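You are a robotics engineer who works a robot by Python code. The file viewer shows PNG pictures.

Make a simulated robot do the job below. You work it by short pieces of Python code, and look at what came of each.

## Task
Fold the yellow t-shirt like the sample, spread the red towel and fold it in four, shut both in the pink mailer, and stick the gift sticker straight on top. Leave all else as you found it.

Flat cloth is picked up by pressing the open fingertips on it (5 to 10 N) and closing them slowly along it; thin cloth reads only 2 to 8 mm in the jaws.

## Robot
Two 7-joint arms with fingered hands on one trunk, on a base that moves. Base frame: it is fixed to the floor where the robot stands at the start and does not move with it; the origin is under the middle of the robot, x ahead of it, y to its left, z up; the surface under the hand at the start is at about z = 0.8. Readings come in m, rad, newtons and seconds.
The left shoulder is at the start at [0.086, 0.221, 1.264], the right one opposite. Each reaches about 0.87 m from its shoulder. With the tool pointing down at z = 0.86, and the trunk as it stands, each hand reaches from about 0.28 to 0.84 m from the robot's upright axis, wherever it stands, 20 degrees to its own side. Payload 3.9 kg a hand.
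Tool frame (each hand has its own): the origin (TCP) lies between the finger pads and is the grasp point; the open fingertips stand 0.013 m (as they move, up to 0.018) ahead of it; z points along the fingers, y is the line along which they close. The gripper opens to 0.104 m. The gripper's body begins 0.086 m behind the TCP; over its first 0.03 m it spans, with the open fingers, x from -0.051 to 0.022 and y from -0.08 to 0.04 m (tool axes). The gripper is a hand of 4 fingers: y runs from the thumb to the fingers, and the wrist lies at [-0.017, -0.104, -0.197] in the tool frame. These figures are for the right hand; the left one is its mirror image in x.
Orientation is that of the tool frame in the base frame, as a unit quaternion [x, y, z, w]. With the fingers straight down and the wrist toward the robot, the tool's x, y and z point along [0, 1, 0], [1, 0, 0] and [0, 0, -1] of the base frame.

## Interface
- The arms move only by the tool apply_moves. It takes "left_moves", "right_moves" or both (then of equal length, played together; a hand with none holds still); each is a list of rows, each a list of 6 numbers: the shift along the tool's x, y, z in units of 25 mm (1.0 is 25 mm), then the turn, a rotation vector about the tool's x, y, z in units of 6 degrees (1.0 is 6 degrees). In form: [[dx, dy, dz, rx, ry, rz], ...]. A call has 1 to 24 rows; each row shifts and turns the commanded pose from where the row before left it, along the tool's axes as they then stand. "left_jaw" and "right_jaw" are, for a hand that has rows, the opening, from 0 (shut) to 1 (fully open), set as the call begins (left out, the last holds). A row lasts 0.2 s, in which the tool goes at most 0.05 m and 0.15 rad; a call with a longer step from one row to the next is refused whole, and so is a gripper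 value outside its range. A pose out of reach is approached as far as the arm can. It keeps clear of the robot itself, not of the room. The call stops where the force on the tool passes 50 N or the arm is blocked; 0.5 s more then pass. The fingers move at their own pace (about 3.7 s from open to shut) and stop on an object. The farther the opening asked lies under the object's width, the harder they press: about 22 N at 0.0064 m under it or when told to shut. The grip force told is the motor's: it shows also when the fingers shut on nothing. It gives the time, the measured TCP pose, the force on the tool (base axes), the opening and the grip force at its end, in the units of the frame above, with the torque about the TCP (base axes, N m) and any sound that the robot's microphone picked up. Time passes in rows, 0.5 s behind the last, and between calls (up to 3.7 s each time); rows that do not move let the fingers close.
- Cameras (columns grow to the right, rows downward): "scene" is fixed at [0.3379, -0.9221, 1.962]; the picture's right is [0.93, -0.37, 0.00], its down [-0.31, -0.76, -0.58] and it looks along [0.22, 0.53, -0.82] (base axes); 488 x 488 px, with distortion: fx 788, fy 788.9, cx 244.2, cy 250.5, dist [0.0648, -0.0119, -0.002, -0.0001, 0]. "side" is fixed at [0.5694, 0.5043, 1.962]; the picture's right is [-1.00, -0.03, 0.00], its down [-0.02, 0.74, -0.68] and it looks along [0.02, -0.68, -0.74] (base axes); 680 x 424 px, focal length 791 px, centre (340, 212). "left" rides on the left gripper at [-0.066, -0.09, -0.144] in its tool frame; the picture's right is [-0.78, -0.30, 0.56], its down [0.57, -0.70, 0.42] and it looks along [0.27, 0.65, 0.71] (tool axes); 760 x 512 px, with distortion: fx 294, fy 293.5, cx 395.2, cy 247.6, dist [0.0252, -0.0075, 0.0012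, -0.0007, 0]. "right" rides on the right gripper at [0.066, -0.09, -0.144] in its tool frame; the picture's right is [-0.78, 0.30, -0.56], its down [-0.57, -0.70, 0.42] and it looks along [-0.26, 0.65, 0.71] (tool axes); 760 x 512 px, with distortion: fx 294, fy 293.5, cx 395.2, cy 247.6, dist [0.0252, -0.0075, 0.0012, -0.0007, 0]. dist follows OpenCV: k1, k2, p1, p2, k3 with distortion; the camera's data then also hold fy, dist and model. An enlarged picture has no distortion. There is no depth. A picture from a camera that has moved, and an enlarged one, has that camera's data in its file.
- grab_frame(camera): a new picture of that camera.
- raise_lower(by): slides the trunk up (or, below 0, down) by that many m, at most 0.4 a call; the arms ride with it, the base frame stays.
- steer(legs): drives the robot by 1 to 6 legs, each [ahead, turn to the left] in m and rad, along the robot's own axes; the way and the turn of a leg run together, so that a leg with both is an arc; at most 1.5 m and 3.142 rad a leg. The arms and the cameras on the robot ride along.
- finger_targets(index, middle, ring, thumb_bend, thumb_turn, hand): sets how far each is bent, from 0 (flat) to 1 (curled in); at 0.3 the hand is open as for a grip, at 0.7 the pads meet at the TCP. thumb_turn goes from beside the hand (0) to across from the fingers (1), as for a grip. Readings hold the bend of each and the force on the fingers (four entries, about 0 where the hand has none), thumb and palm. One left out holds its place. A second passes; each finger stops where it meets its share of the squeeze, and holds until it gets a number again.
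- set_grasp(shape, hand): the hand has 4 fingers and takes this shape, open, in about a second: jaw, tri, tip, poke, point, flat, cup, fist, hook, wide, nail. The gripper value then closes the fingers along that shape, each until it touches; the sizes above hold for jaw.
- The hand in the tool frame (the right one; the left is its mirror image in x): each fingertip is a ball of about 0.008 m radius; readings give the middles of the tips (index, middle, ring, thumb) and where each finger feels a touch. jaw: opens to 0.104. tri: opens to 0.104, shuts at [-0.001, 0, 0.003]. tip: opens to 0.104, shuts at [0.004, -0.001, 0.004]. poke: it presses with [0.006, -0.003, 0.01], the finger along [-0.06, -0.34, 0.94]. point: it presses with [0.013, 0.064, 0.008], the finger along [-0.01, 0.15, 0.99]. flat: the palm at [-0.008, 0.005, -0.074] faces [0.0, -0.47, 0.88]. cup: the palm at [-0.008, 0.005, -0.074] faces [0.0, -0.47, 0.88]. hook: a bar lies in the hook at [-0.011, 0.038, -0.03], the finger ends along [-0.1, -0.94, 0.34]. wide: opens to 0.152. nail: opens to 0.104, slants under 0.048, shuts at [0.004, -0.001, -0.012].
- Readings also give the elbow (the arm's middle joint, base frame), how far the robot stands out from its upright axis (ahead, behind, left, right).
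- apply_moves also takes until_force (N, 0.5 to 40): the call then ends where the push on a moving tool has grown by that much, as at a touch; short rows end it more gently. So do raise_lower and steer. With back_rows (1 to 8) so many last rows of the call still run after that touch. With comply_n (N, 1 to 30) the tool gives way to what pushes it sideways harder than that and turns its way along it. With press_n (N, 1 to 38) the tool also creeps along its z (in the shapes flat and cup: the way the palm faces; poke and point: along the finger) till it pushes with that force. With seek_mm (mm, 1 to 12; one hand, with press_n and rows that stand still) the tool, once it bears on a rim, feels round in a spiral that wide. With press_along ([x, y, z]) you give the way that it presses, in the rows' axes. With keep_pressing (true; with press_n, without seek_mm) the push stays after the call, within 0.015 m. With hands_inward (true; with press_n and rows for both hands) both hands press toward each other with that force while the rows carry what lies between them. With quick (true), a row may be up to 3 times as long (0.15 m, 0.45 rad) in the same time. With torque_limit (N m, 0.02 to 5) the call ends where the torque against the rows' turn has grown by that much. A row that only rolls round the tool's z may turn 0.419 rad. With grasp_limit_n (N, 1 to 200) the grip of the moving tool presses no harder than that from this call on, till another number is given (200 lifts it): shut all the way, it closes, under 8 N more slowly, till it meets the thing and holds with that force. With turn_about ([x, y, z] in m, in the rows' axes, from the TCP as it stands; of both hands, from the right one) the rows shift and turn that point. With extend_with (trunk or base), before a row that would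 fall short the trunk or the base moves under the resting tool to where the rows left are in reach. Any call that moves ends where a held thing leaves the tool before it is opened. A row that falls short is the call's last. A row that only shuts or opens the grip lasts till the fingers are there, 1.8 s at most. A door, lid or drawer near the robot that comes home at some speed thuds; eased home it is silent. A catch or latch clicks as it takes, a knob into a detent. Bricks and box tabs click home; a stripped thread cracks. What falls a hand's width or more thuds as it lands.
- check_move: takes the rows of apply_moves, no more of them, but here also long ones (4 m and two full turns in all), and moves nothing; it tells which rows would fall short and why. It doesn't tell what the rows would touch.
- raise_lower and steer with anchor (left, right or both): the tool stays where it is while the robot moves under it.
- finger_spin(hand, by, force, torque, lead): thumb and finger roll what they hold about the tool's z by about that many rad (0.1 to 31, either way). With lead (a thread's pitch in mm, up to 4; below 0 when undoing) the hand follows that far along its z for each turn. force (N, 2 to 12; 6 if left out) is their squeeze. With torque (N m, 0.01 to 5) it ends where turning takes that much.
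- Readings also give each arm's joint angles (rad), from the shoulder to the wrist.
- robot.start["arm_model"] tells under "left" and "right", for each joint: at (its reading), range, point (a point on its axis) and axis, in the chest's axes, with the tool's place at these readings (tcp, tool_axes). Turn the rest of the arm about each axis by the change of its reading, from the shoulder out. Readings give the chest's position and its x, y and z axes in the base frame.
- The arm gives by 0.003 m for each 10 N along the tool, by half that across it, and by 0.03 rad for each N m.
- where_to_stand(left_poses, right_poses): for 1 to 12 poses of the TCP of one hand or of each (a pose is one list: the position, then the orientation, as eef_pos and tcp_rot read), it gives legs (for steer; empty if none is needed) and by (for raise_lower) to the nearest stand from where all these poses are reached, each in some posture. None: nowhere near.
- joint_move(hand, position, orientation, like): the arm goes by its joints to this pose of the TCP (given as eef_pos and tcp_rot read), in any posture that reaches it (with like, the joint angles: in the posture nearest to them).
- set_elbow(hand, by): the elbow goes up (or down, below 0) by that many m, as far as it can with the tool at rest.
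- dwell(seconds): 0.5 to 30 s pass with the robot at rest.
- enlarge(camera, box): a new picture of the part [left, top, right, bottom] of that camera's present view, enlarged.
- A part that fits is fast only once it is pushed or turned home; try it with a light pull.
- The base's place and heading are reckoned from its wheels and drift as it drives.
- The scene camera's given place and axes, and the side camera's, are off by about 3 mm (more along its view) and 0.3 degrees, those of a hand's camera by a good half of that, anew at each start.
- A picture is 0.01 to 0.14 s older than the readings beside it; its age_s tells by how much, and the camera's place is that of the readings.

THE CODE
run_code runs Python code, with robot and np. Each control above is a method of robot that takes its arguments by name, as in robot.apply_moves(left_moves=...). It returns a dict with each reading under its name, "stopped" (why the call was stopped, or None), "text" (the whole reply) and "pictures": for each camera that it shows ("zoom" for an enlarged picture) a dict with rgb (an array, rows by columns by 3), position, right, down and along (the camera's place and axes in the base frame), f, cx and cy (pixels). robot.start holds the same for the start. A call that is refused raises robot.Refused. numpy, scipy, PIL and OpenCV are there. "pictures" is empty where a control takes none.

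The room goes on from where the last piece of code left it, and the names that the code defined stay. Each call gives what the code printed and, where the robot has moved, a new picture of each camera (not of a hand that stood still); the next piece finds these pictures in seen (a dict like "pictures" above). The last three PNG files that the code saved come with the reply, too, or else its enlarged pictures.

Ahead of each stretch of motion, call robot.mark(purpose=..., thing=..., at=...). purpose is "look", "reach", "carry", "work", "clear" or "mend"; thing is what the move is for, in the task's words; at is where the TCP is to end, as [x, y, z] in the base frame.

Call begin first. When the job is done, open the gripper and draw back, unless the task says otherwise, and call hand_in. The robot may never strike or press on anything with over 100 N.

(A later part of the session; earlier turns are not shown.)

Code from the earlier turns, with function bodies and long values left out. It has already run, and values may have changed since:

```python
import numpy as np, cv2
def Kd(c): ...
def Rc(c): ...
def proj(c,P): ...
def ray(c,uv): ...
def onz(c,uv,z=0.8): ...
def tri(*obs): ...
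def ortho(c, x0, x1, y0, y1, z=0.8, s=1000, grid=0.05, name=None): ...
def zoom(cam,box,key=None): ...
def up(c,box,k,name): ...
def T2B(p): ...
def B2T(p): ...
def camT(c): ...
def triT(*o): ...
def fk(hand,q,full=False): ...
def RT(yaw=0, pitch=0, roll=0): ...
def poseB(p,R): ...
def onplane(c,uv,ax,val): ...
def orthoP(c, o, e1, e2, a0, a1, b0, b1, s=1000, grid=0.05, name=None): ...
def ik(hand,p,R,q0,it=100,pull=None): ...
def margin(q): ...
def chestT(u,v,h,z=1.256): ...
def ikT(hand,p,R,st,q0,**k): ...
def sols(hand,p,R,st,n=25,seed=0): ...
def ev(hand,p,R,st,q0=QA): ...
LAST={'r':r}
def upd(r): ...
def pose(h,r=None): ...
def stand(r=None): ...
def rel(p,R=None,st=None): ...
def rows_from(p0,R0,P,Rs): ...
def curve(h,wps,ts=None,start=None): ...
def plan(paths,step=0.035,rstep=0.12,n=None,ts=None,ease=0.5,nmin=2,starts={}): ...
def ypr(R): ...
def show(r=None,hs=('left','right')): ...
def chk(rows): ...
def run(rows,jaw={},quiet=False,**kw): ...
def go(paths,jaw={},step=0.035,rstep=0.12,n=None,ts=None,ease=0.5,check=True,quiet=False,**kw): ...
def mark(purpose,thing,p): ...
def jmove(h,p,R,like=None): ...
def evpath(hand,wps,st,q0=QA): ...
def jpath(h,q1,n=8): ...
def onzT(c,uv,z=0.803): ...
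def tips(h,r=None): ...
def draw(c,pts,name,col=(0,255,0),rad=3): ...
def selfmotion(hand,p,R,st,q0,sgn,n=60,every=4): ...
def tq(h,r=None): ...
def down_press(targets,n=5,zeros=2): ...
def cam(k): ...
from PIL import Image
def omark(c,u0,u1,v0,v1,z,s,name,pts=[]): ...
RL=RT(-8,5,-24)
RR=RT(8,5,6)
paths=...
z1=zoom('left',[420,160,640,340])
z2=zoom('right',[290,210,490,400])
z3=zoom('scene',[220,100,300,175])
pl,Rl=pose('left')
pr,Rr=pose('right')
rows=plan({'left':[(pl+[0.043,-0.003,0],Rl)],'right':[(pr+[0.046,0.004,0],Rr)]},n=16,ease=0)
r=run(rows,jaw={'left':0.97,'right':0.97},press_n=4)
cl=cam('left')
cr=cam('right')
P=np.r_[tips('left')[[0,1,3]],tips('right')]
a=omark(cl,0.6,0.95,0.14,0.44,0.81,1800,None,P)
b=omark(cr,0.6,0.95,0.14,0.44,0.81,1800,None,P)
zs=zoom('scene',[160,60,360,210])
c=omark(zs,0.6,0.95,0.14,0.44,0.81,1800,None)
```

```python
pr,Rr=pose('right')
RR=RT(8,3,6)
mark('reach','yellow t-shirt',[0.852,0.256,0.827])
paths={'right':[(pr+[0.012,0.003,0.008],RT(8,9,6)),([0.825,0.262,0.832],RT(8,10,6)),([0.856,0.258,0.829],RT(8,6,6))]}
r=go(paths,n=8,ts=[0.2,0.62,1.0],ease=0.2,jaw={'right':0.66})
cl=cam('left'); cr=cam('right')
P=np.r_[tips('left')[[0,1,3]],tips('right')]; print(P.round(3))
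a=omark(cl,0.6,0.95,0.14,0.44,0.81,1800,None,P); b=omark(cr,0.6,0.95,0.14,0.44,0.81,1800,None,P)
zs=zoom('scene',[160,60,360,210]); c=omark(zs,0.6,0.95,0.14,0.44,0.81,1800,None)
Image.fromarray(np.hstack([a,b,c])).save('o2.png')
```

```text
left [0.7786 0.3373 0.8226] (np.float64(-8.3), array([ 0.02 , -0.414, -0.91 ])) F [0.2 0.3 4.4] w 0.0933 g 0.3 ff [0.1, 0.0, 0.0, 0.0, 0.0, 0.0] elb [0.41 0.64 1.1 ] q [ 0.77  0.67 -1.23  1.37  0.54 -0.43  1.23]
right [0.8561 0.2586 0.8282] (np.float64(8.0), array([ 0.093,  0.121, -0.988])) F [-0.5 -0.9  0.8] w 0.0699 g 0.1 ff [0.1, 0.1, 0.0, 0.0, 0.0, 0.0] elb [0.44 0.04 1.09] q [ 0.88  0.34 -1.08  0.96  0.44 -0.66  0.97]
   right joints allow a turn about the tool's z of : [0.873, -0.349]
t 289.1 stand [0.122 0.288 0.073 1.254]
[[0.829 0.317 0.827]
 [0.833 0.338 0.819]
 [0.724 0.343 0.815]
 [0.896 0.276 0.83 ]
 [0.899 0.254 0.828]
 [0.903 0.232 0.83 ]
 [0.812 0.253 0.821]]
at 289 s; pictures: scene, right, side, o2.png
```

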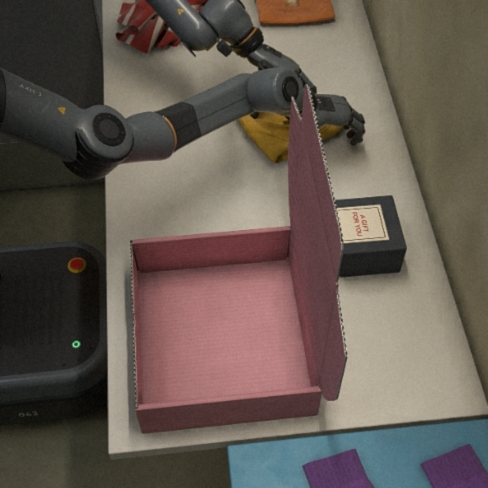

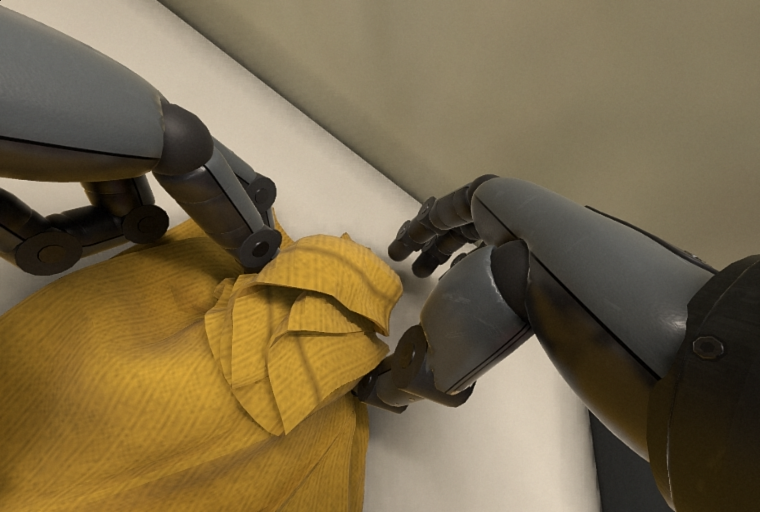

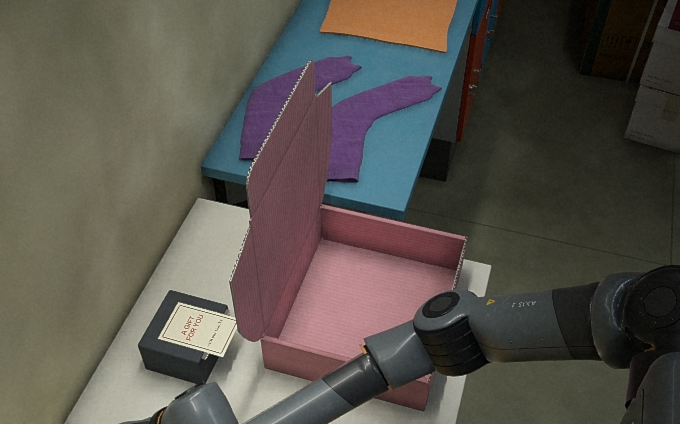

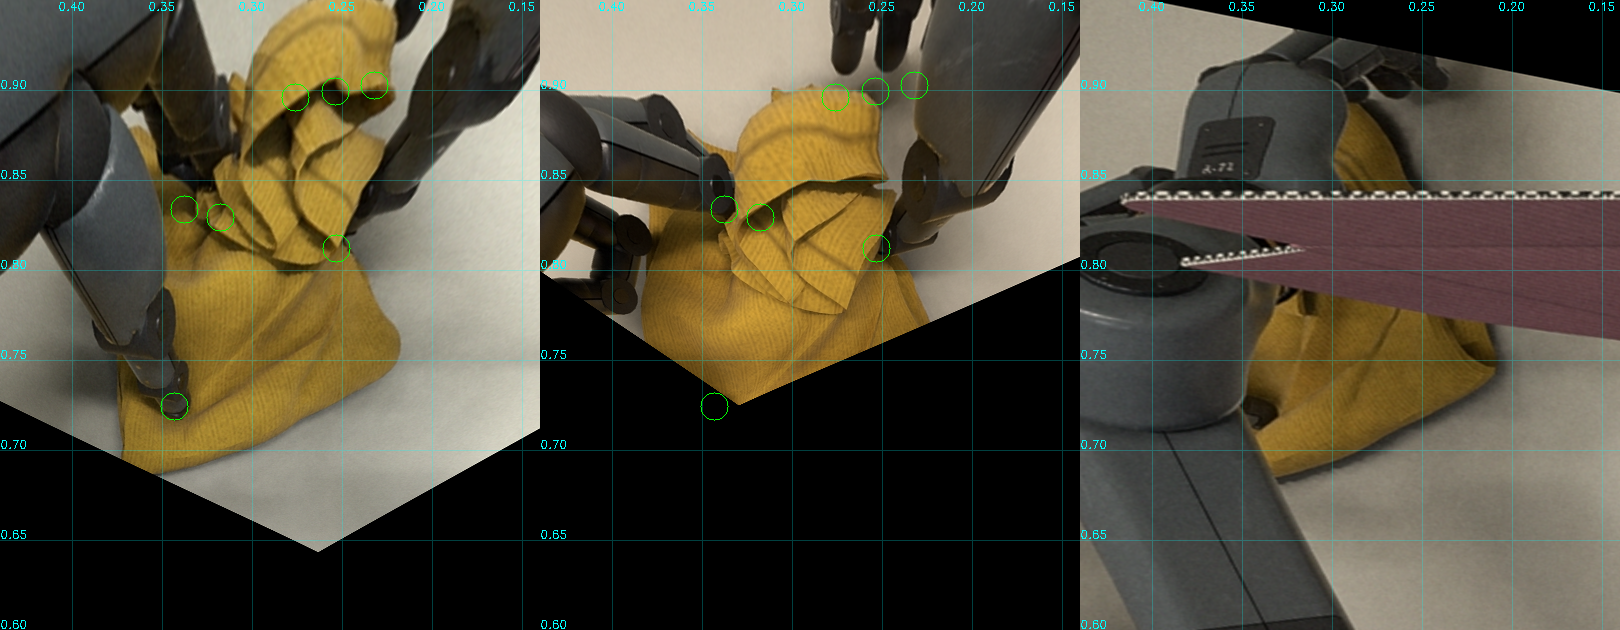

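```python
mark('mend','yellow t-shirt',[0.762,0.247,0.827])
paths={'right':[([0.85,0.258,0.8265],RT(8,11,6)),([0.80,0.252,0.8265],RT(8,13,6)),([0.758,0.244,0.8265],RT(8,13,6))]}
r=go(paths,n=9,ts=[0.15,0.58,1.0],ease=0.3)
cl=cam('left'); cr=cam('right')
P=np.r_[tips('left')[[0,1,3]],tips('right')]; print(P.round(3))
a=omark(cl,0.6,0.95,0.14,0.44,0.81,1800,None,P); b=omark(cr,0.6,0.95,0.14,0.44,0.81,1800,None,P)
zs=zoom('scene',[160,60,360,210]); c=omark(zs,0.6,0.95,0.14,0.44,0.81,1800,None)
Image.fromarray(np.hstack([a,b,c])).save('o2.png')
```

```text
left [0.7784 0.3371 0.8224] (np.float64(-8.4), array([ 0.019, -0.414, -0.91 ])) F [-0.1  0.3  4.5] w 0.0933 g 0.1 ff [0.0, 0.1, 0.0, 0.0, 0.0, 0.1] elb [0.41 0.65 1.1 ] q [ 0.78  0.67 -1.23  1.38  0.54 -0.43  1.23]
right [0.758  0.2435 0.8262] (np.float64(7.5), array([ 0.208,  0.137, -0.969])) F [ 0.  -0.5  0.4] w 0.0545 g 1.8 ff [0.1, 0.0, 0.1, 0.0, 0.0, 0.1] elb [ 0.37 -0.05  1.05] q [ 0.56  0.56 -1.05  1.5  -0.01 -0.76  1.26]
   right joints allow a turn about the tool's z of : [1.047, -2.094]
t 291.6 stand [0.122 0.288 0.073 1.254]
[[0.829 0.317 0.827]
 [0.833 0.337 0.819]
 [0.723 0.343 0.815]
 [0.79  0.258 0.831]
 [0.793 0.238 0.829]
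 [0.793 0.216 0.829]
 [0.725 0.239 0.815]]
at 293 s; pictures: scene, right, side, o2.png
```

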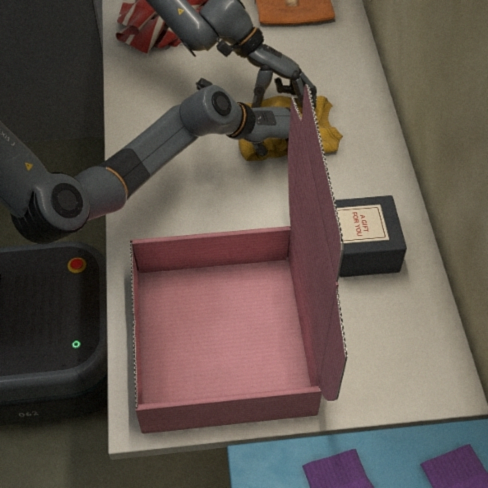

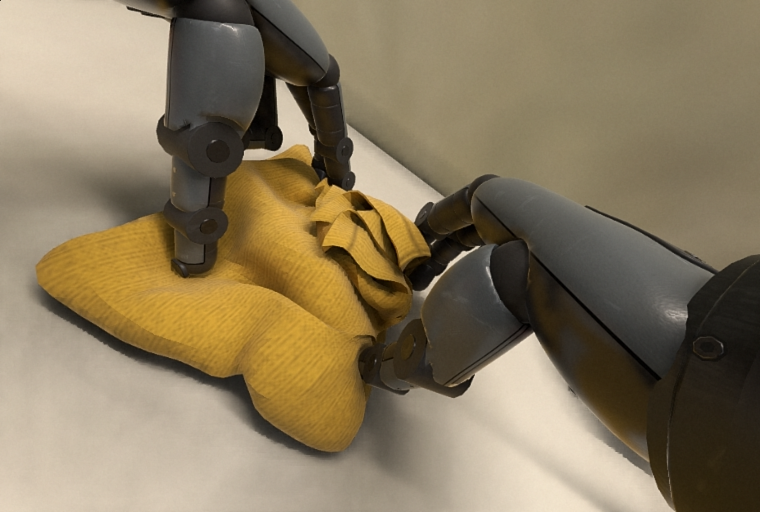

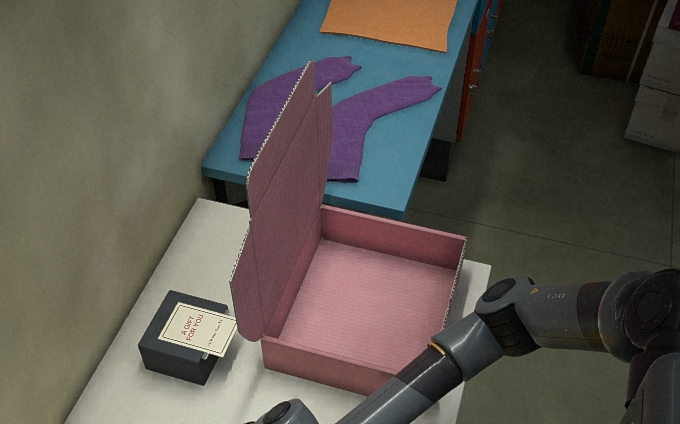

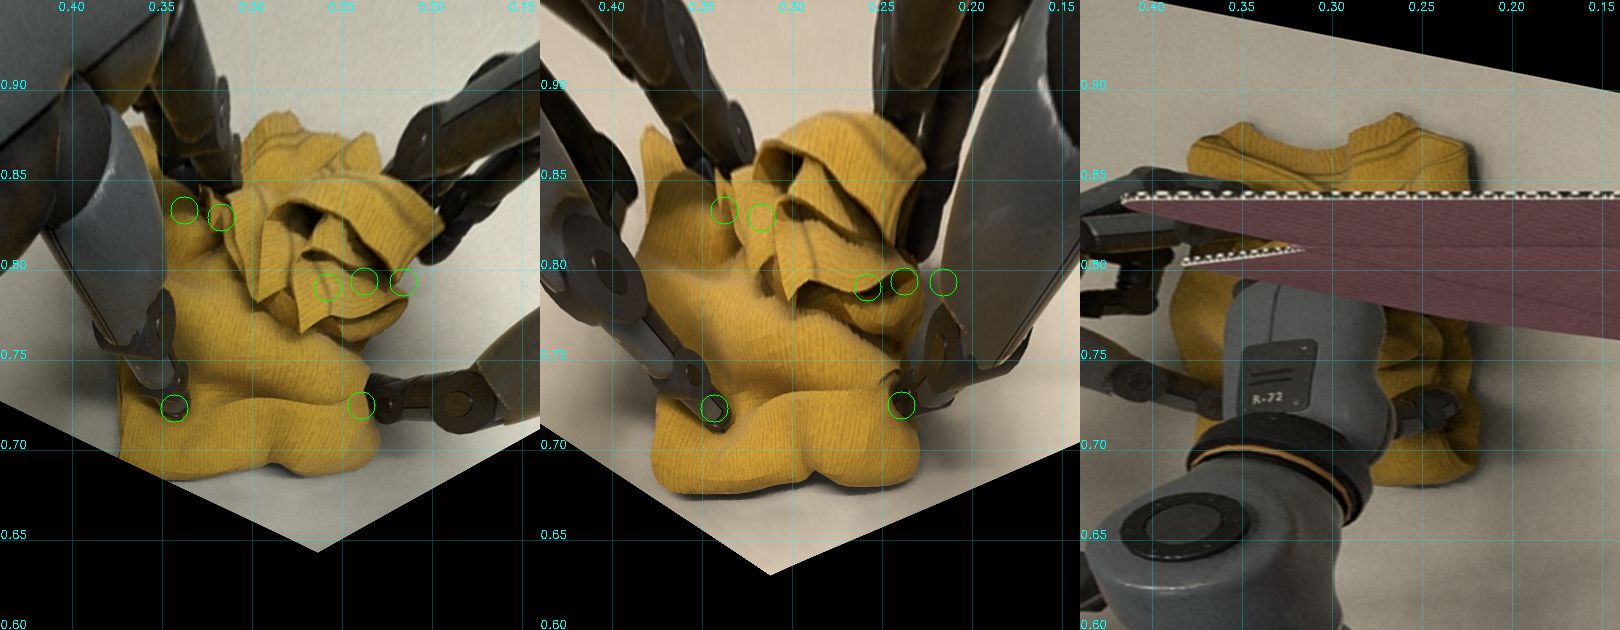

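```python
r=LAST['r']
for k in r:
    if not k.startswith('right') and not k.startswith('left') and k not in('text','pictures'): print(k,r[k])
ql=np.array(r['left_joint angles']); qr=np.array(r['right_joint angles'])
for st in [(0.122,0.288,-30),(0.122,0.288,-40),(0.122,0.288,-50),(0.15,0.22,-35)]:
    print(st)
    evpath('left',[([0.69,-0.10,1.03],RT(-38,15,-4)),([0.63,-0.10,0.92],RT(-38,8,-4)),([0.55,-0.10,0.835],RT(-38,0,-4))],st,ql)
    evpath('right',[([0.69,-0.21,1.03],RT(0,15,4)),([0.63,-0.21,0.92],RT(0,8,4)),([0.55,-0.21,0.835],RT(0,0,4))],st,qr)
sc=cam('scene'); ortho(camT(sc),-0.3,1.05,-0.6,0.9,z=0.25,s=600,grid=0.1,name='o1.png')
```

```text
stopped None
clock 291.6
trunk travel left (down, up) [-0.706, 0.234]
robot x, y, heading [0.1945, 0.2445, -0.271]
stands out [0.73, 0.24, 0.42, 0.42]
chest position [0.1952, 0.2467, 1.2538]
chest axes [[0.9646, -0.2637, 0.0003], [0.2637, 0.9646, 0.0001], [-0.0003, 0.0, 1.0]]
(0.122, 0.288, -30)
   left [ 0.69 -0.1   1.03] e0.000 m0.84 j2 axis0.44 elb[0.55 0.36 1.13] q[ 1.   0.4 -1.   1.5  0.3 -1.2  1.2]
   left [ 0.63 -0.1   0.92] e0.000 m0.70 j2 axis0.40 elb[0.51 0.35 1.08] q[ 0.8  0.3 -1.1  1.5  0.2 -1.1  1.2]
   left [ 0.55  -0.1    0.835] e0.000 m0.57 j2 axis0.35 elb[0.48 0.34 1.05] q[ 0.7  0.2 -1.2  1.4  0.1 -1.2  1.3]
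   right [ 0.69 -0.21  1.03] e0.000 m1.04 j4 axis0.49 elb[ 0.19 -0.2   1.17] q[ 0.9  0.9 -0.8  1.5  1.1 -0.7  0.2]
   right [ 0.63 -0.21  0.92] e0.000 m1.00 j4 axis0.48 elb[ 0.15 -0.19  1.12] q[ 0.7  0.8 -0.8  1.5  1.  -0.8  0.1]
   right [ 0.55  -0.21   0.835] e0.000 m0.93 j4 axis0.47 elb[ 0.1  -0.19  1.1 ] q[ 0.5  0.9 -0.8  1.6  1.  -0.8  0.1]
(0.122, 0.288, -40)
   left [ 0.69 -0.1   1.03] e0.000 m0.78 j6 axis0.46 elb[0.58 0.36 1.12] q[ 0.8  0.6 -0.9  1.7  0.3 -1.2  1.2]
   left [ 0.63 -0.1   0.92] e0.000 m0.79 j6 axis0.41 elb[0.53 0.35 1.06] q[ 0.6  0.5 -0.9  1.6  0.1 -1.2  1.2]
   left [ 0.55  -0.1    0.835] e0.000 m0.71 j2 axis0.36 elb[0.49 0.34 1.03] q[ 0.6  0.3 -1.   1.5  0.1 -1.2  1.2]
   right [ 0.69 -0.21  1.03] e0.000 m0.94 j2 axis0.46 elb[ 0.2  -0.17  1.17] q[ 1.1  0.5 -0.8  1.2  1.1 -0.8  0. ]
   right [ 0.63 -0.21  0.92] e0.000 m0.96 j2 axis0.45 elb[ 0.16 -0.16  1.12] q[ 0.9  0.6 -0.8  1.3  1.1 -0.8  0. ]
   right [ 0.55  -0.21   0.835] e0.000 m1.03 j2 axis0.45 elb[ 0.11 -0.16  1.09] q[ 0.7  0.6 -0.9  1.4  1.  -0.8  0. ]
(0.122, 0.288, -50)
   left [ 0.69 -0.1   1.03] e0.000 m0.61 j4 axis0.48 elb[0.6  0.36 1.12] q[ 0.7  0.9 -0.8  1.9  0.3 -1.3  1.2]
   left [ 0.63 -0.1   0.92] e0.000 m0.72 j4 axis0.42 elb[0.54 0.35 1.05] q[ 0.5  0.6 -0.7  1.8  0.1 -1.3  1.2]
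   left [ 0.55  -0.1    0.835] e0.000 m0.73 j6 axis0.37 elb[0.49 0.34 1.01] q[ 0.4  0.4 -0.8  1.7 -0.  -1.3  1.2]
   right [ 0.69 -0.21  1.03] e0.000 m0.62 j2 axis0.42 elb[ 0.21 -0.12  1.19] q[ 1.3  0.2 -0.9  0.9  1.3 -0.8 -0.2]
   right [ 0.63 -0.21  0.92] e0.000 m0.68 j2 axis0.42 elb[ 0.17 -0.13  1.13] q[ 1.   0.3 -0.9  1.   1.1 -0.8 -0.1]
   right [ 0.55  -0.21   0.835] e0.000 m0.78 j2 axis0.42 elb[ 0.12 -0.13  1.09] q[ 0.9  0.4 -1.   1.2  1.1 -0.8 -0.1]
(0.15, 0.22, -35)
   left [ 0.69 -0.1   1.03] e0.000 m0.57 j4 axis0.44 elb[0.59 0.35 1.1 ] q[ 0.7  0.7 -0.9  1.9  0.2 -1.3  1.2]
   left [ 0.63 -0.1   0.92] e0.000 m0.67 j4 axis0.38 elb[0.53 0.35 1.03] q[ 0.5  0.5 -0.9  1.8  0.  -1.3  1.1]
   left [ 0.55  -0.1    0.835] e0.000 m0.72 j6 axis0.32 elb[0.48 0.33 1.  ] q[ 0.4  0.3 -1.   1.7 -0.1 -1.3  1.2]
   right [ 0.69 -0.21  1.03] e0.000 m0.85 j4 axis0.49 elb[ 0.19 -0.26  1.16] q[ 0.9  0.8 -0.9  1.7  0.9 -0.8  0.4]
   right [ 0.63 -0.21  0.92] e0.000 m0.82 j4 axis0.47 elb[ 0.15 -0.25  1.11] q[ 0.7  0.8 -0.9  1.7  0.8 -0.8  0.4]
   right [ 0.55  -0.21   0.835] e0.000 m0.76 j4 axis0.46 elb[ 0.1  -0.24  1.09] q[ 0.5  0.8 -0.9  1.8  0.8 -0.8  0.3]
at 293 s; pictures: o1.png
```

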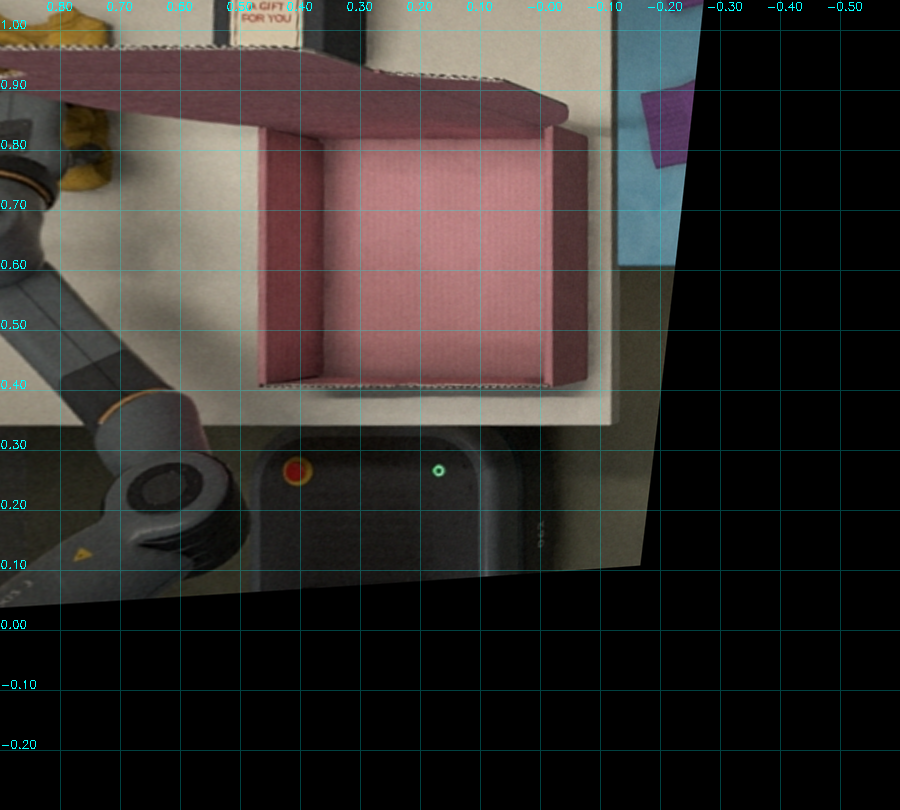

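```python
st=stand()
print(ev('left',[0.858,0.354,0.818],RT(-12,-2,-8),st,ql))
print(ev('right',[0.856,0.245,0.82],RT(12,-3,8),st,qr))
pl,Rl=pose('left'); pr,Rr=pose('right')
RL=RT(-12,-1,-10); RR=RT(12,-2,8)
PL=np.array([0.858,0.352,0.838]); PR=np.array([0.854,0.246,0.85])
paths={'left':[(pl+[0,0,0.035],Rl),([0.83,0.348,0.865],RT(-11,1,-14)),(PL,RL)],
       'right':[(pr+[0,0,0.045],RT(9,10,6)),([0.82,0.246,0.882],RT(11,3,7)),(PR,RR)]}
rows=plan(paths,n=10,ts=[0.35,0.72,1.0],ease=0.3); print(chk(rows))
z1=zoom('left',[330,120,700,400]); Image.fromarray(z1['rgb']).save('z1.png')
z2=zoom('right',[150,120,520,420]); Image.fromarray(z2['rgb']).save('z2.png')
```

```text
e0.000 m0.70 j2 axis0.41 elb[0.45 0.53 1.11] q[ 0.9  0.3 -1.   0.8  0.8 -0.7  0.5]
e0.000 m0.66 j2 axis0.40 elb[0.46 0.06 1.11] q[ 1.   0.3 -1.   0.8  0.8 -0.7  0.6]
every row is in reach
at 293 s; pictures: scene, side, z1.png, z2.png
```

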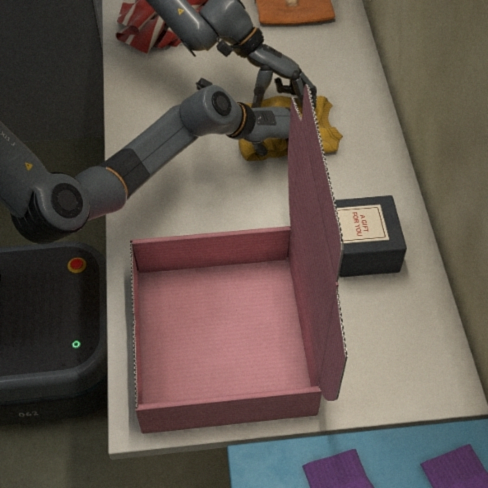

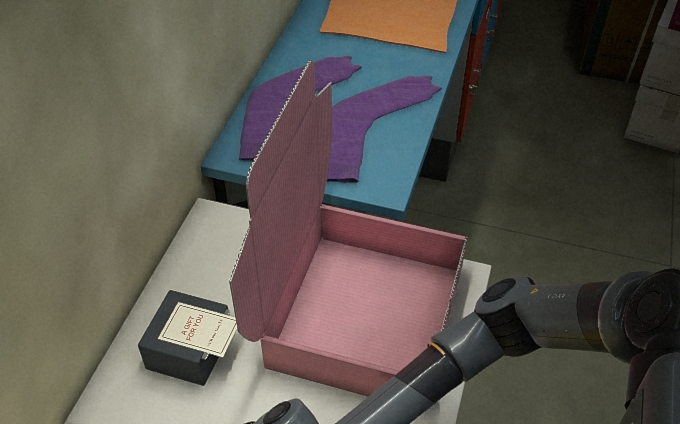

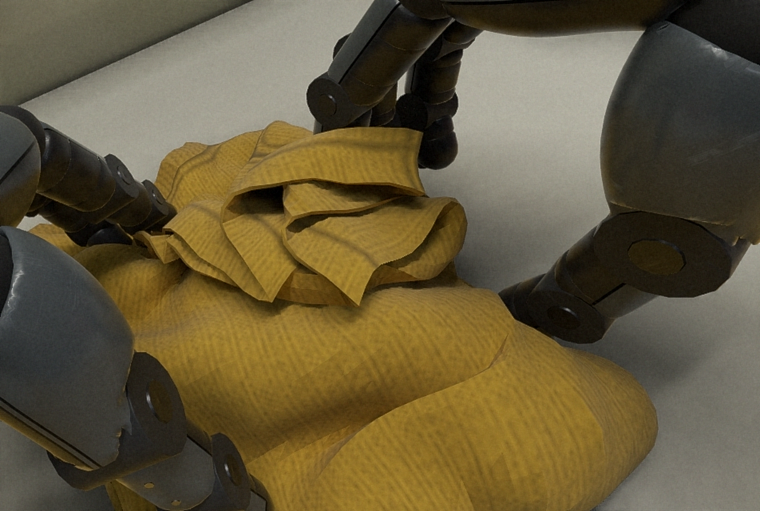

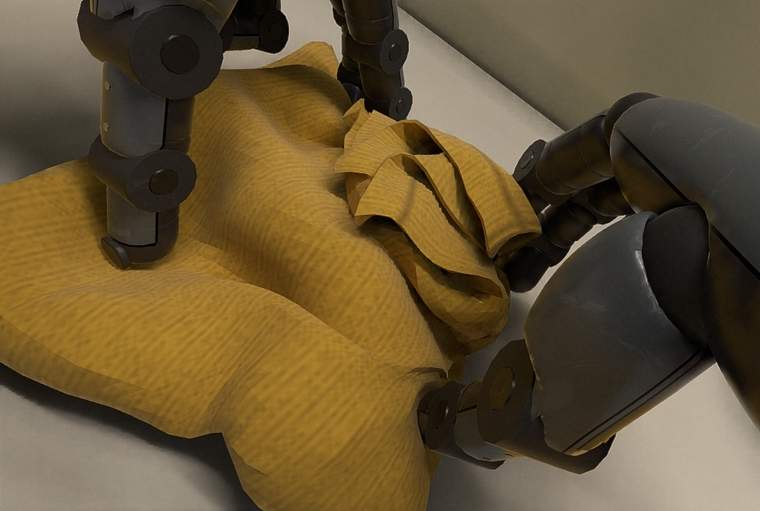

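```python
pr,Rr=pose('right')
mark('mend','yellow t-shirt',[0.752,0.262,0.872])
r=go({'right':[(pr+[0.002,-0.003,0.012],Rr),(pr+[0.0,0.0,0.05],RT(8,12,9))]},n=6,ts=[0.5,1.0],ease=0.2,jaw={'right':0.8})
cl=cam('left'); cr=cam('right')
P=np.r_[tips('left')[[0,1,3]],tips('right')]; print(P.round(3))
a=omark(cl,0.6,0.95,0.14,0.44,0.825,1800,None,P); b=omark(cr,0.6,0.95,0.14,0.44,0.825,1800,None,P)
zs=zoom('scene',[160,60,360,210]); c=omark(zs,0.6,0.95,0.14,0.44,0.81,1800,None)
Image.fromarray(np.hstack([a,b,c])).save('o2.png')
Image.fromarray(cr['rgb']).resize((1520,1024),Image.LANCZOS).save('r.png')
Image.fromarray(cl['rgb']).resize((1520,1024),Image.LANCZOS).save('l.png')
```

```text
left [0.7783 0.3371 0.8225] (np.float64(-8.4), array([ 0.019, -0.414, -0.91 ])) F [-0.1  0.2  4.3] w 0.0933 g 0.5 ff [0.0, 0.1, 0.1, 0.0, 0.1, 0.0] elb [0.41 0.65 1.1 ] q [ 0.78  0.67 -1.23  1.38  0.54 -0.43  1.23]
right [0.7579 0.2436 0.8764] (np.float64(8.4), array([ 0.183,  0.184, -0.966])) F [-0.  -0.3  0.5] w 0.0827 g 0.1 ff [0.0, 0.0, 0.0, 0.0, 0.0, 0.0] elb [ 0.38 -0.07  1.06] q [ 0.59  0.64 -1.    1.65  0.14 -0.83  1.18]
   right joints allow a turn about the tool's z of : [2.618, -0.873]
t 294.8 stand [0.122 0.288 0.073 1.254]
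[[0.829 0.317 0.827]
 [0.833 0.337 0.819]
 [0.723 0.343 0.815]
 [0.804 0.262 0.885]
 [0.808 0.24  0.881]
 [0.812 0.218 0.88 ]
 [0.71  0.238 0.864]]
at 295 s; pictures: scene, right, side, o2.png, r.png, l.png
```

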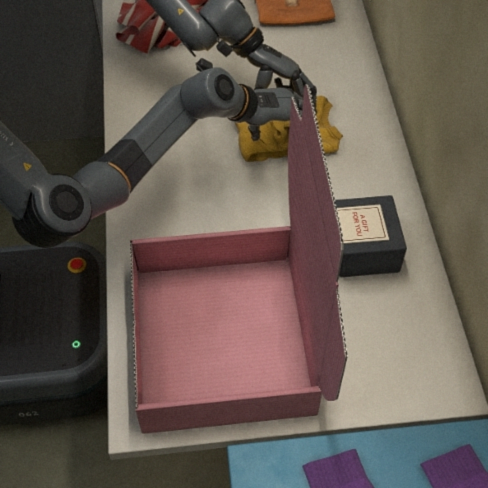

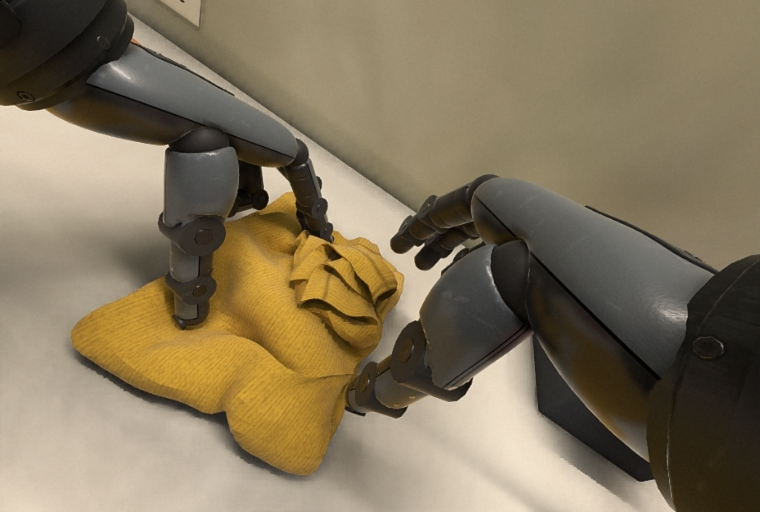

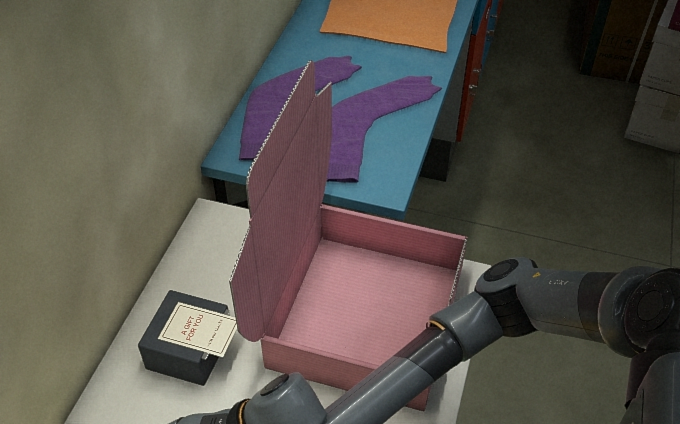

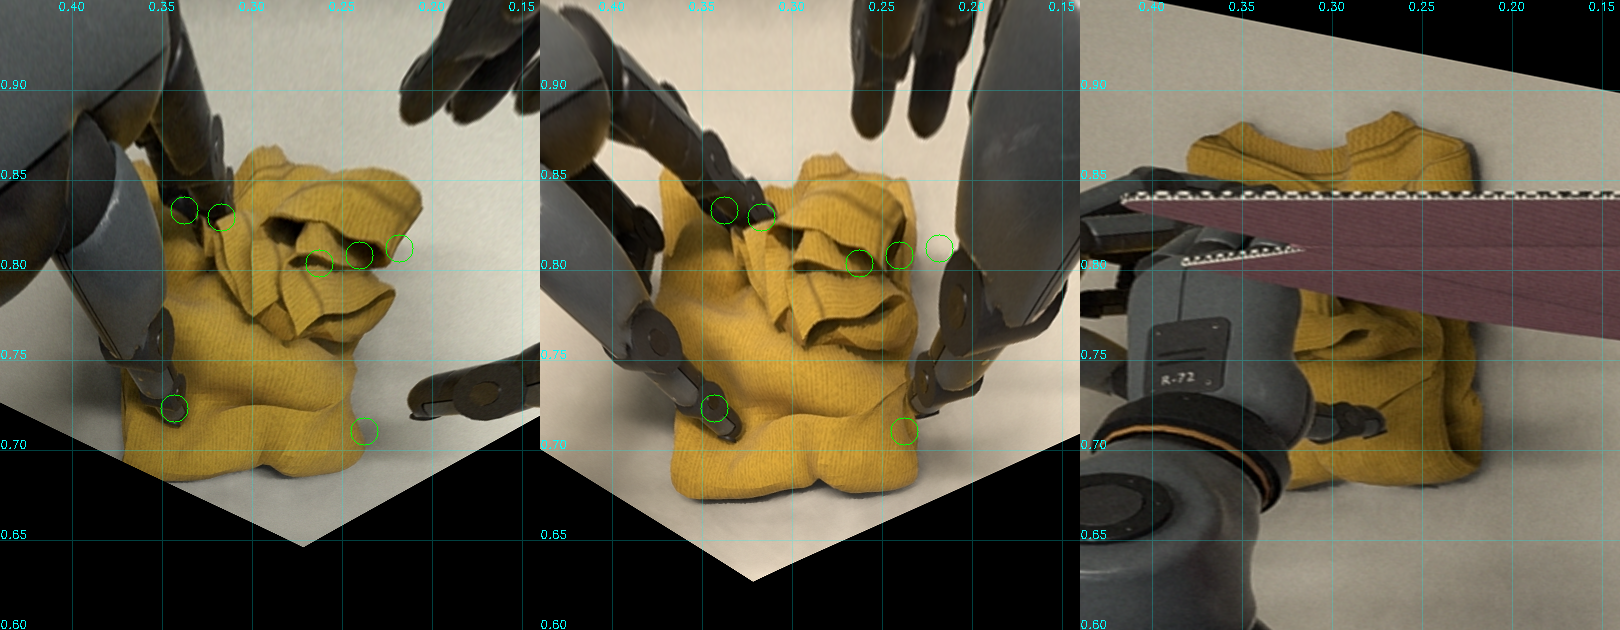

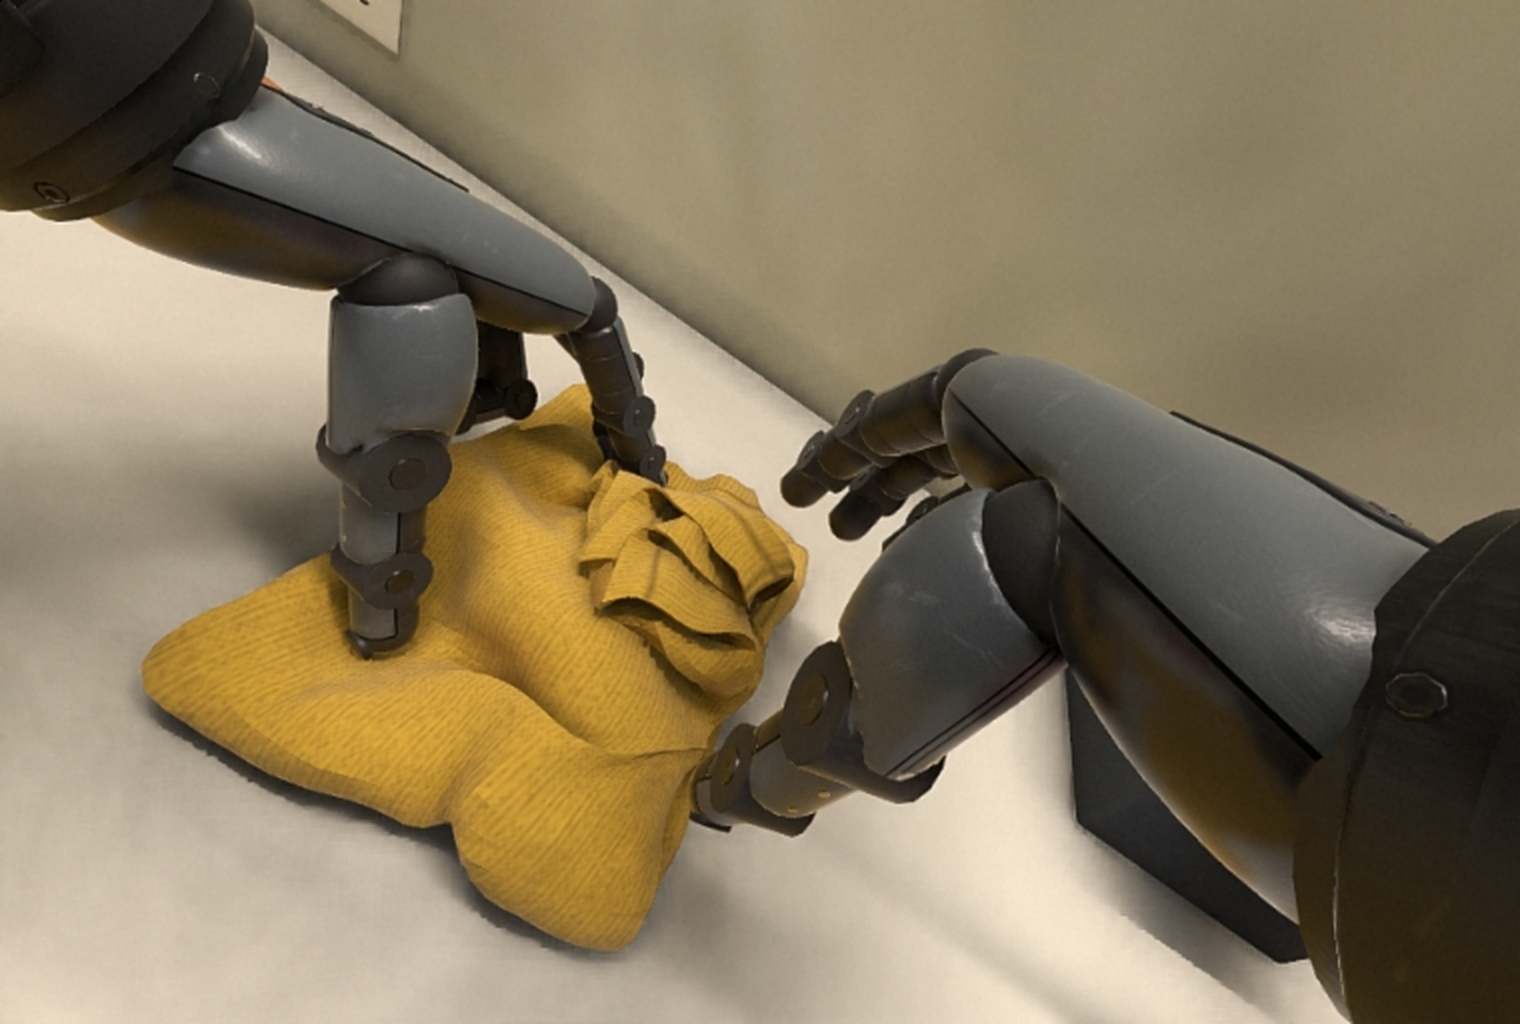

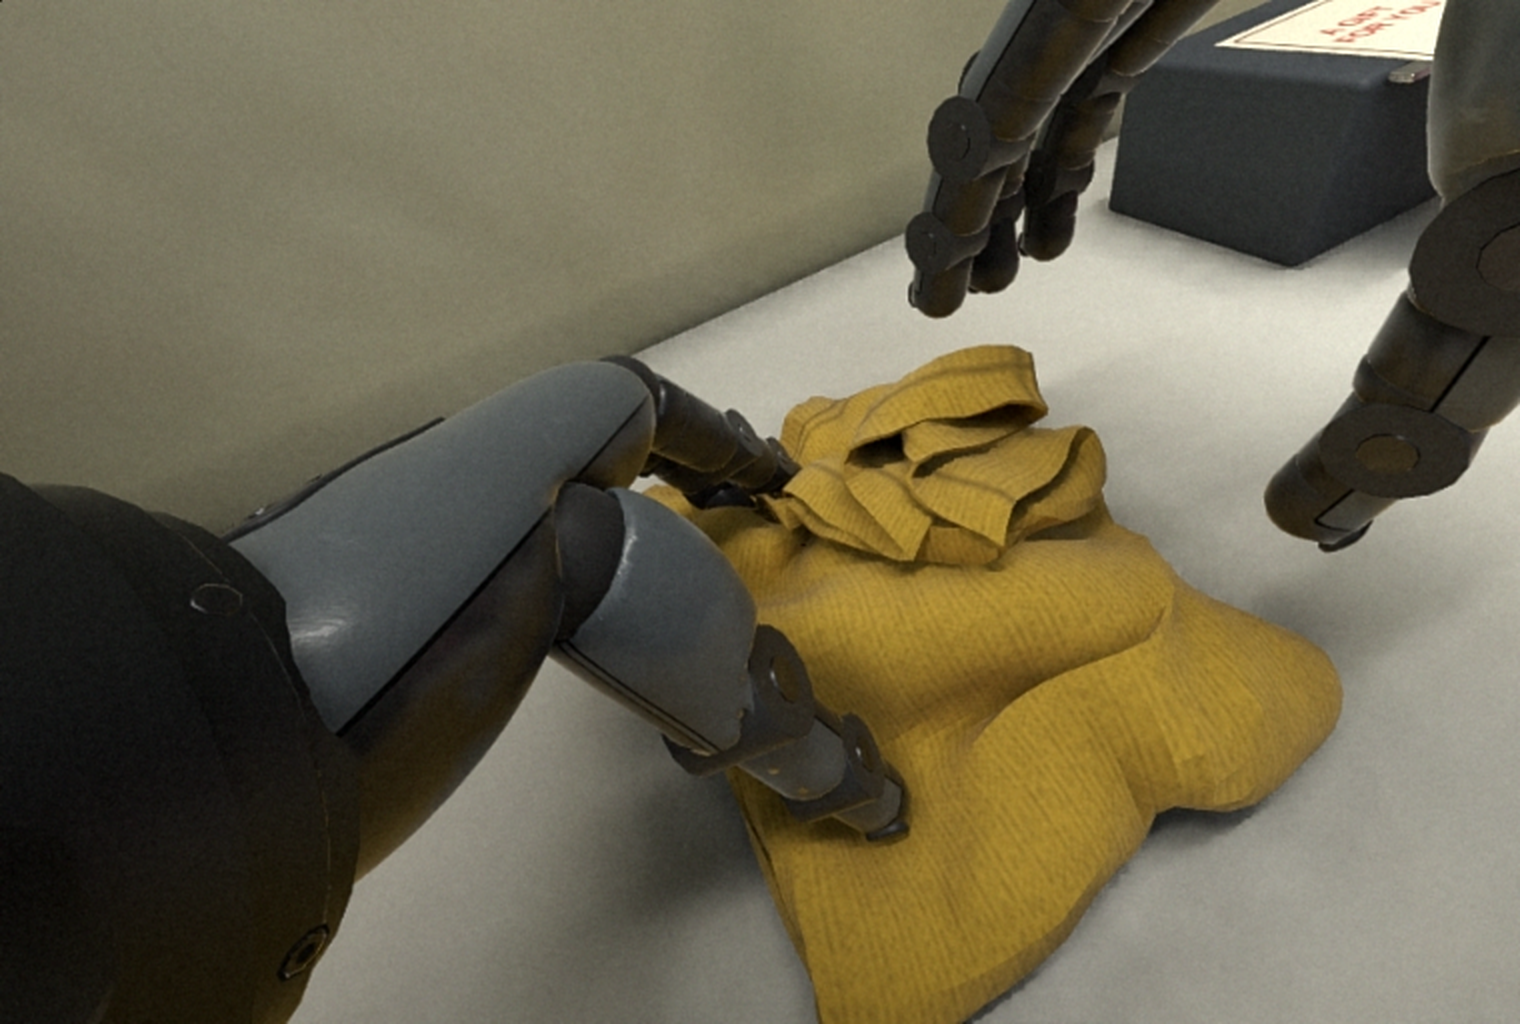

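```python
RR=RT(6,13,13)
mark('mend','yellow t-shirt',[0.735,0.268,0.825])
paths={'right':[([0.738,0.263,0.876],RR),([0.733,0.267,0.862],RR),([0.733,0.268,0.836],RR)]}
r=go(paths,n=12,ts=[0.6,0.8,1.0],ease=0.0,jaw={'right':0.14},quiet=True)
if r is not None:
    print(r['stopped'],r['right_gripper_width'],r['right_bend'])
    r=down_press({'right':([0.733,0.268,0.826],RR)},n=4,zeros=2)
    show(r,('right',)); print(tips('right').round(3), r['right_bend'])
    cl=cam('left'); Image.fromarray(cl['rgb']).resize((1520,1024),Image.LANCZOS).save('l.png')
```

```text
None 0.0139 [0.64, 0.64, 0.64, 0.65, 1.0]
right [0.7322 0.2676 0.8287] (np.float64(5.8), array([ 0.198,  0.25 , -0.948])) F [ 0.  -0.1  2.7] w 0.015 g 0.0 ff [0.1, 0.0, 0.1, 0.1, 0.0, 0.0] elb [ 0.35 -0.05  1.03] q [ 0.48  0.55 -1.01  1.57 -0.05 -0.73  1.32]
   left_mean force : [0.02, -0.07, 4.42]
   right_mean force : [-0.01, 0.04, 2.43]
   right joints allow a turn about the tool's z of : [1.222, -2.443]
t 299.0 stand [0.122 0.288 0.073 1.254]
[[0.746 0.277 0.831]
 [0.749 0.26  0.826]
 [0.753 0.24  0.824]
 [0.718 0.267 0.822]] [0.65, 0.65, 0.64, 0.65, 1.0]
at 300 s; pictures: scene, right, side, l.png
```

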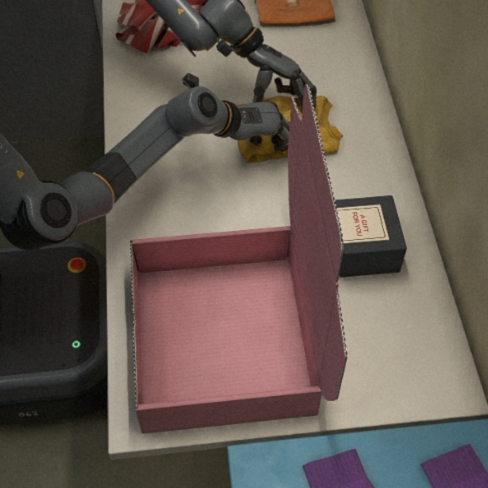

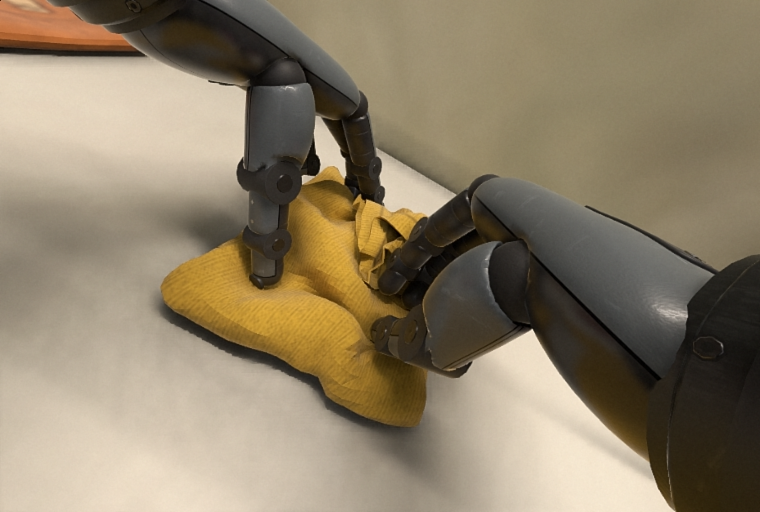

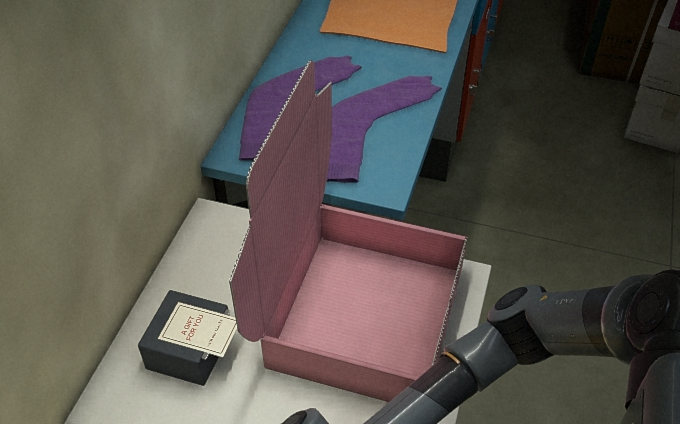

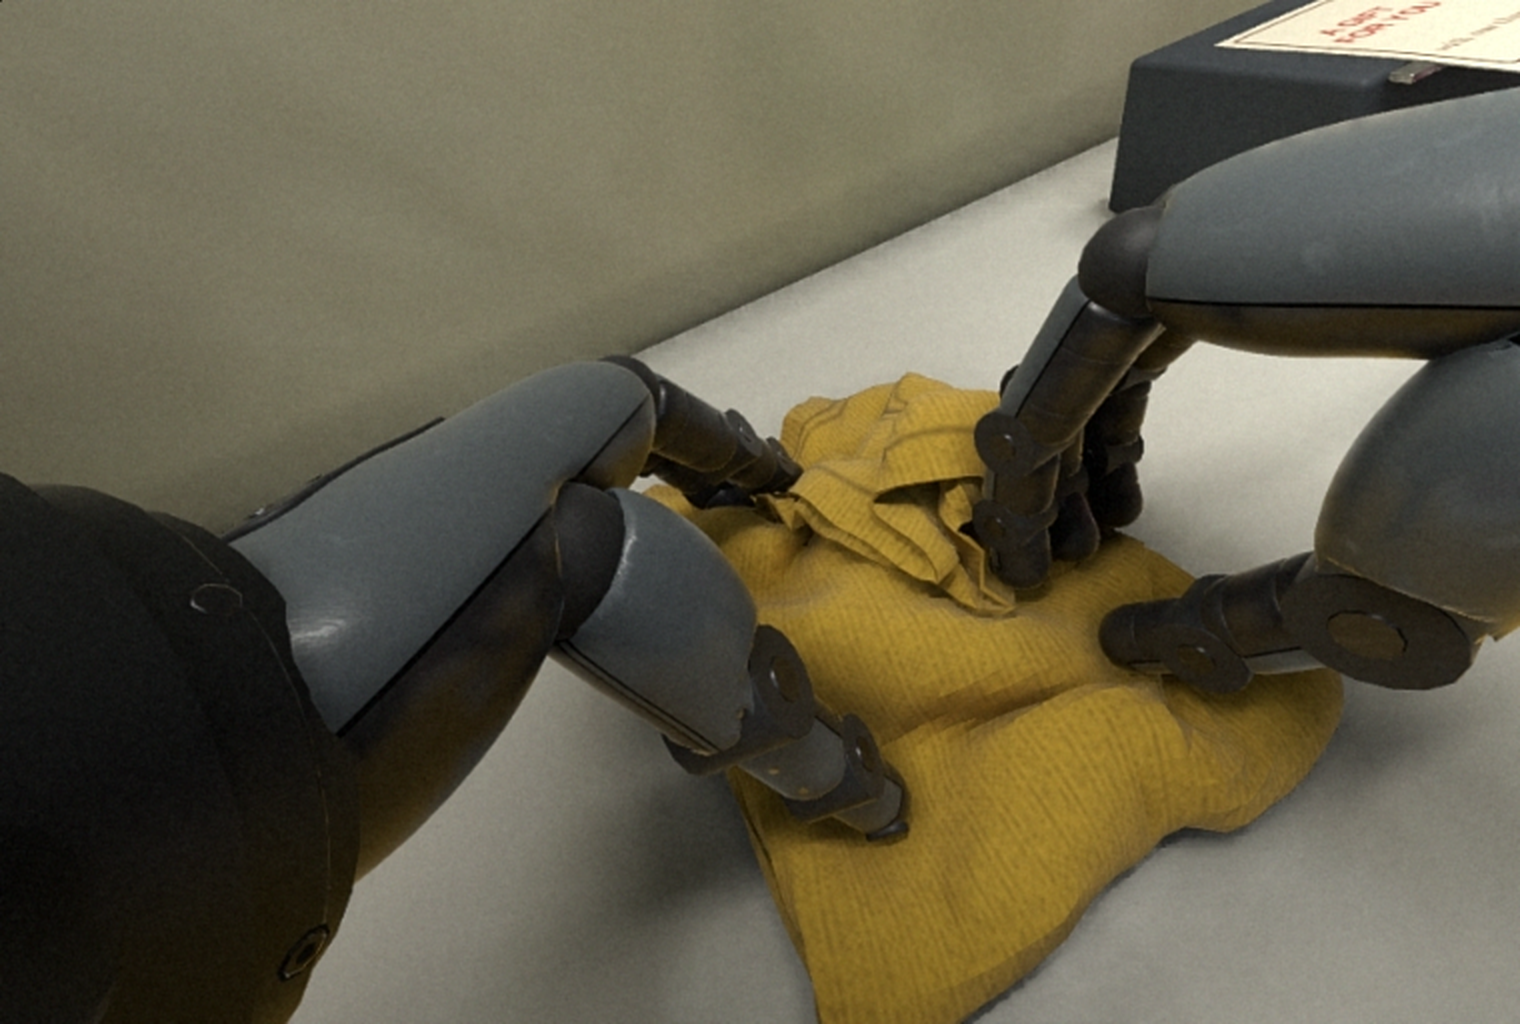

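```python
pr,Rr=pose('right')
mark('mend','yellow t-shirt',[0.774,0.272,0.837])
rows=plan({'right':[(pr+Rr[:,1]*0.0425,Rr)]},n=15,ease=0)
r=run(rows,jaw={'right':0.97},press_n=4.5,quiet=True)
print(r['stopped'],r['right_gripper_width'],tips('right').round(3),tq('right'))
r=upd(robot.finger_targets(hand='right',index=0.08,middle=0.08,ring=0.08))
print(tips('right').round(3),tq('right'))
cl=cam('left'); cr=cam('right')
P=np.r_[tips('left')[[0,1,3]],tips('right')]
a=omark(cl,0.6,0.95,0.14,0.44,0.825,1800,None,P); b=omark(cr,0.6,0.95,0.14,0.44,0.825,1800,None,P)
zs=zoom('scene',[160,60,360,210]); c=omark(zs,0.6,0.95,0.14,0.44,0.81,1800,None)
Image.fromarray(np.hstack([a,b,c])).save('o2.png')
Image.fromarray(cl['rgb']).resize((1520,1024),Image.LANCZOS).save('l.png')
```

```text
None 0.0908 [[0.824 0.291 0.842]
 [0.828 0.27  0.837]
 [0.826 0.245 0.835]
 [0.721 0.268 0.816]] (array([ 0.35, -0.53, -1.73]), array([ 0.13 , -0.034, -0.009]))
[[0.85  0.293 0.862]
 [0.866 0.269 0.86 ]
 [0.863 0.241 0.858]
 [0.722 0.27  0.816]] (array([ 0.29,  0.15, -1.9 ]), array([ 0.158, -0.004, -0.017]))
at 306 s; pictures: scene, right, side, o2.png, l.png
```

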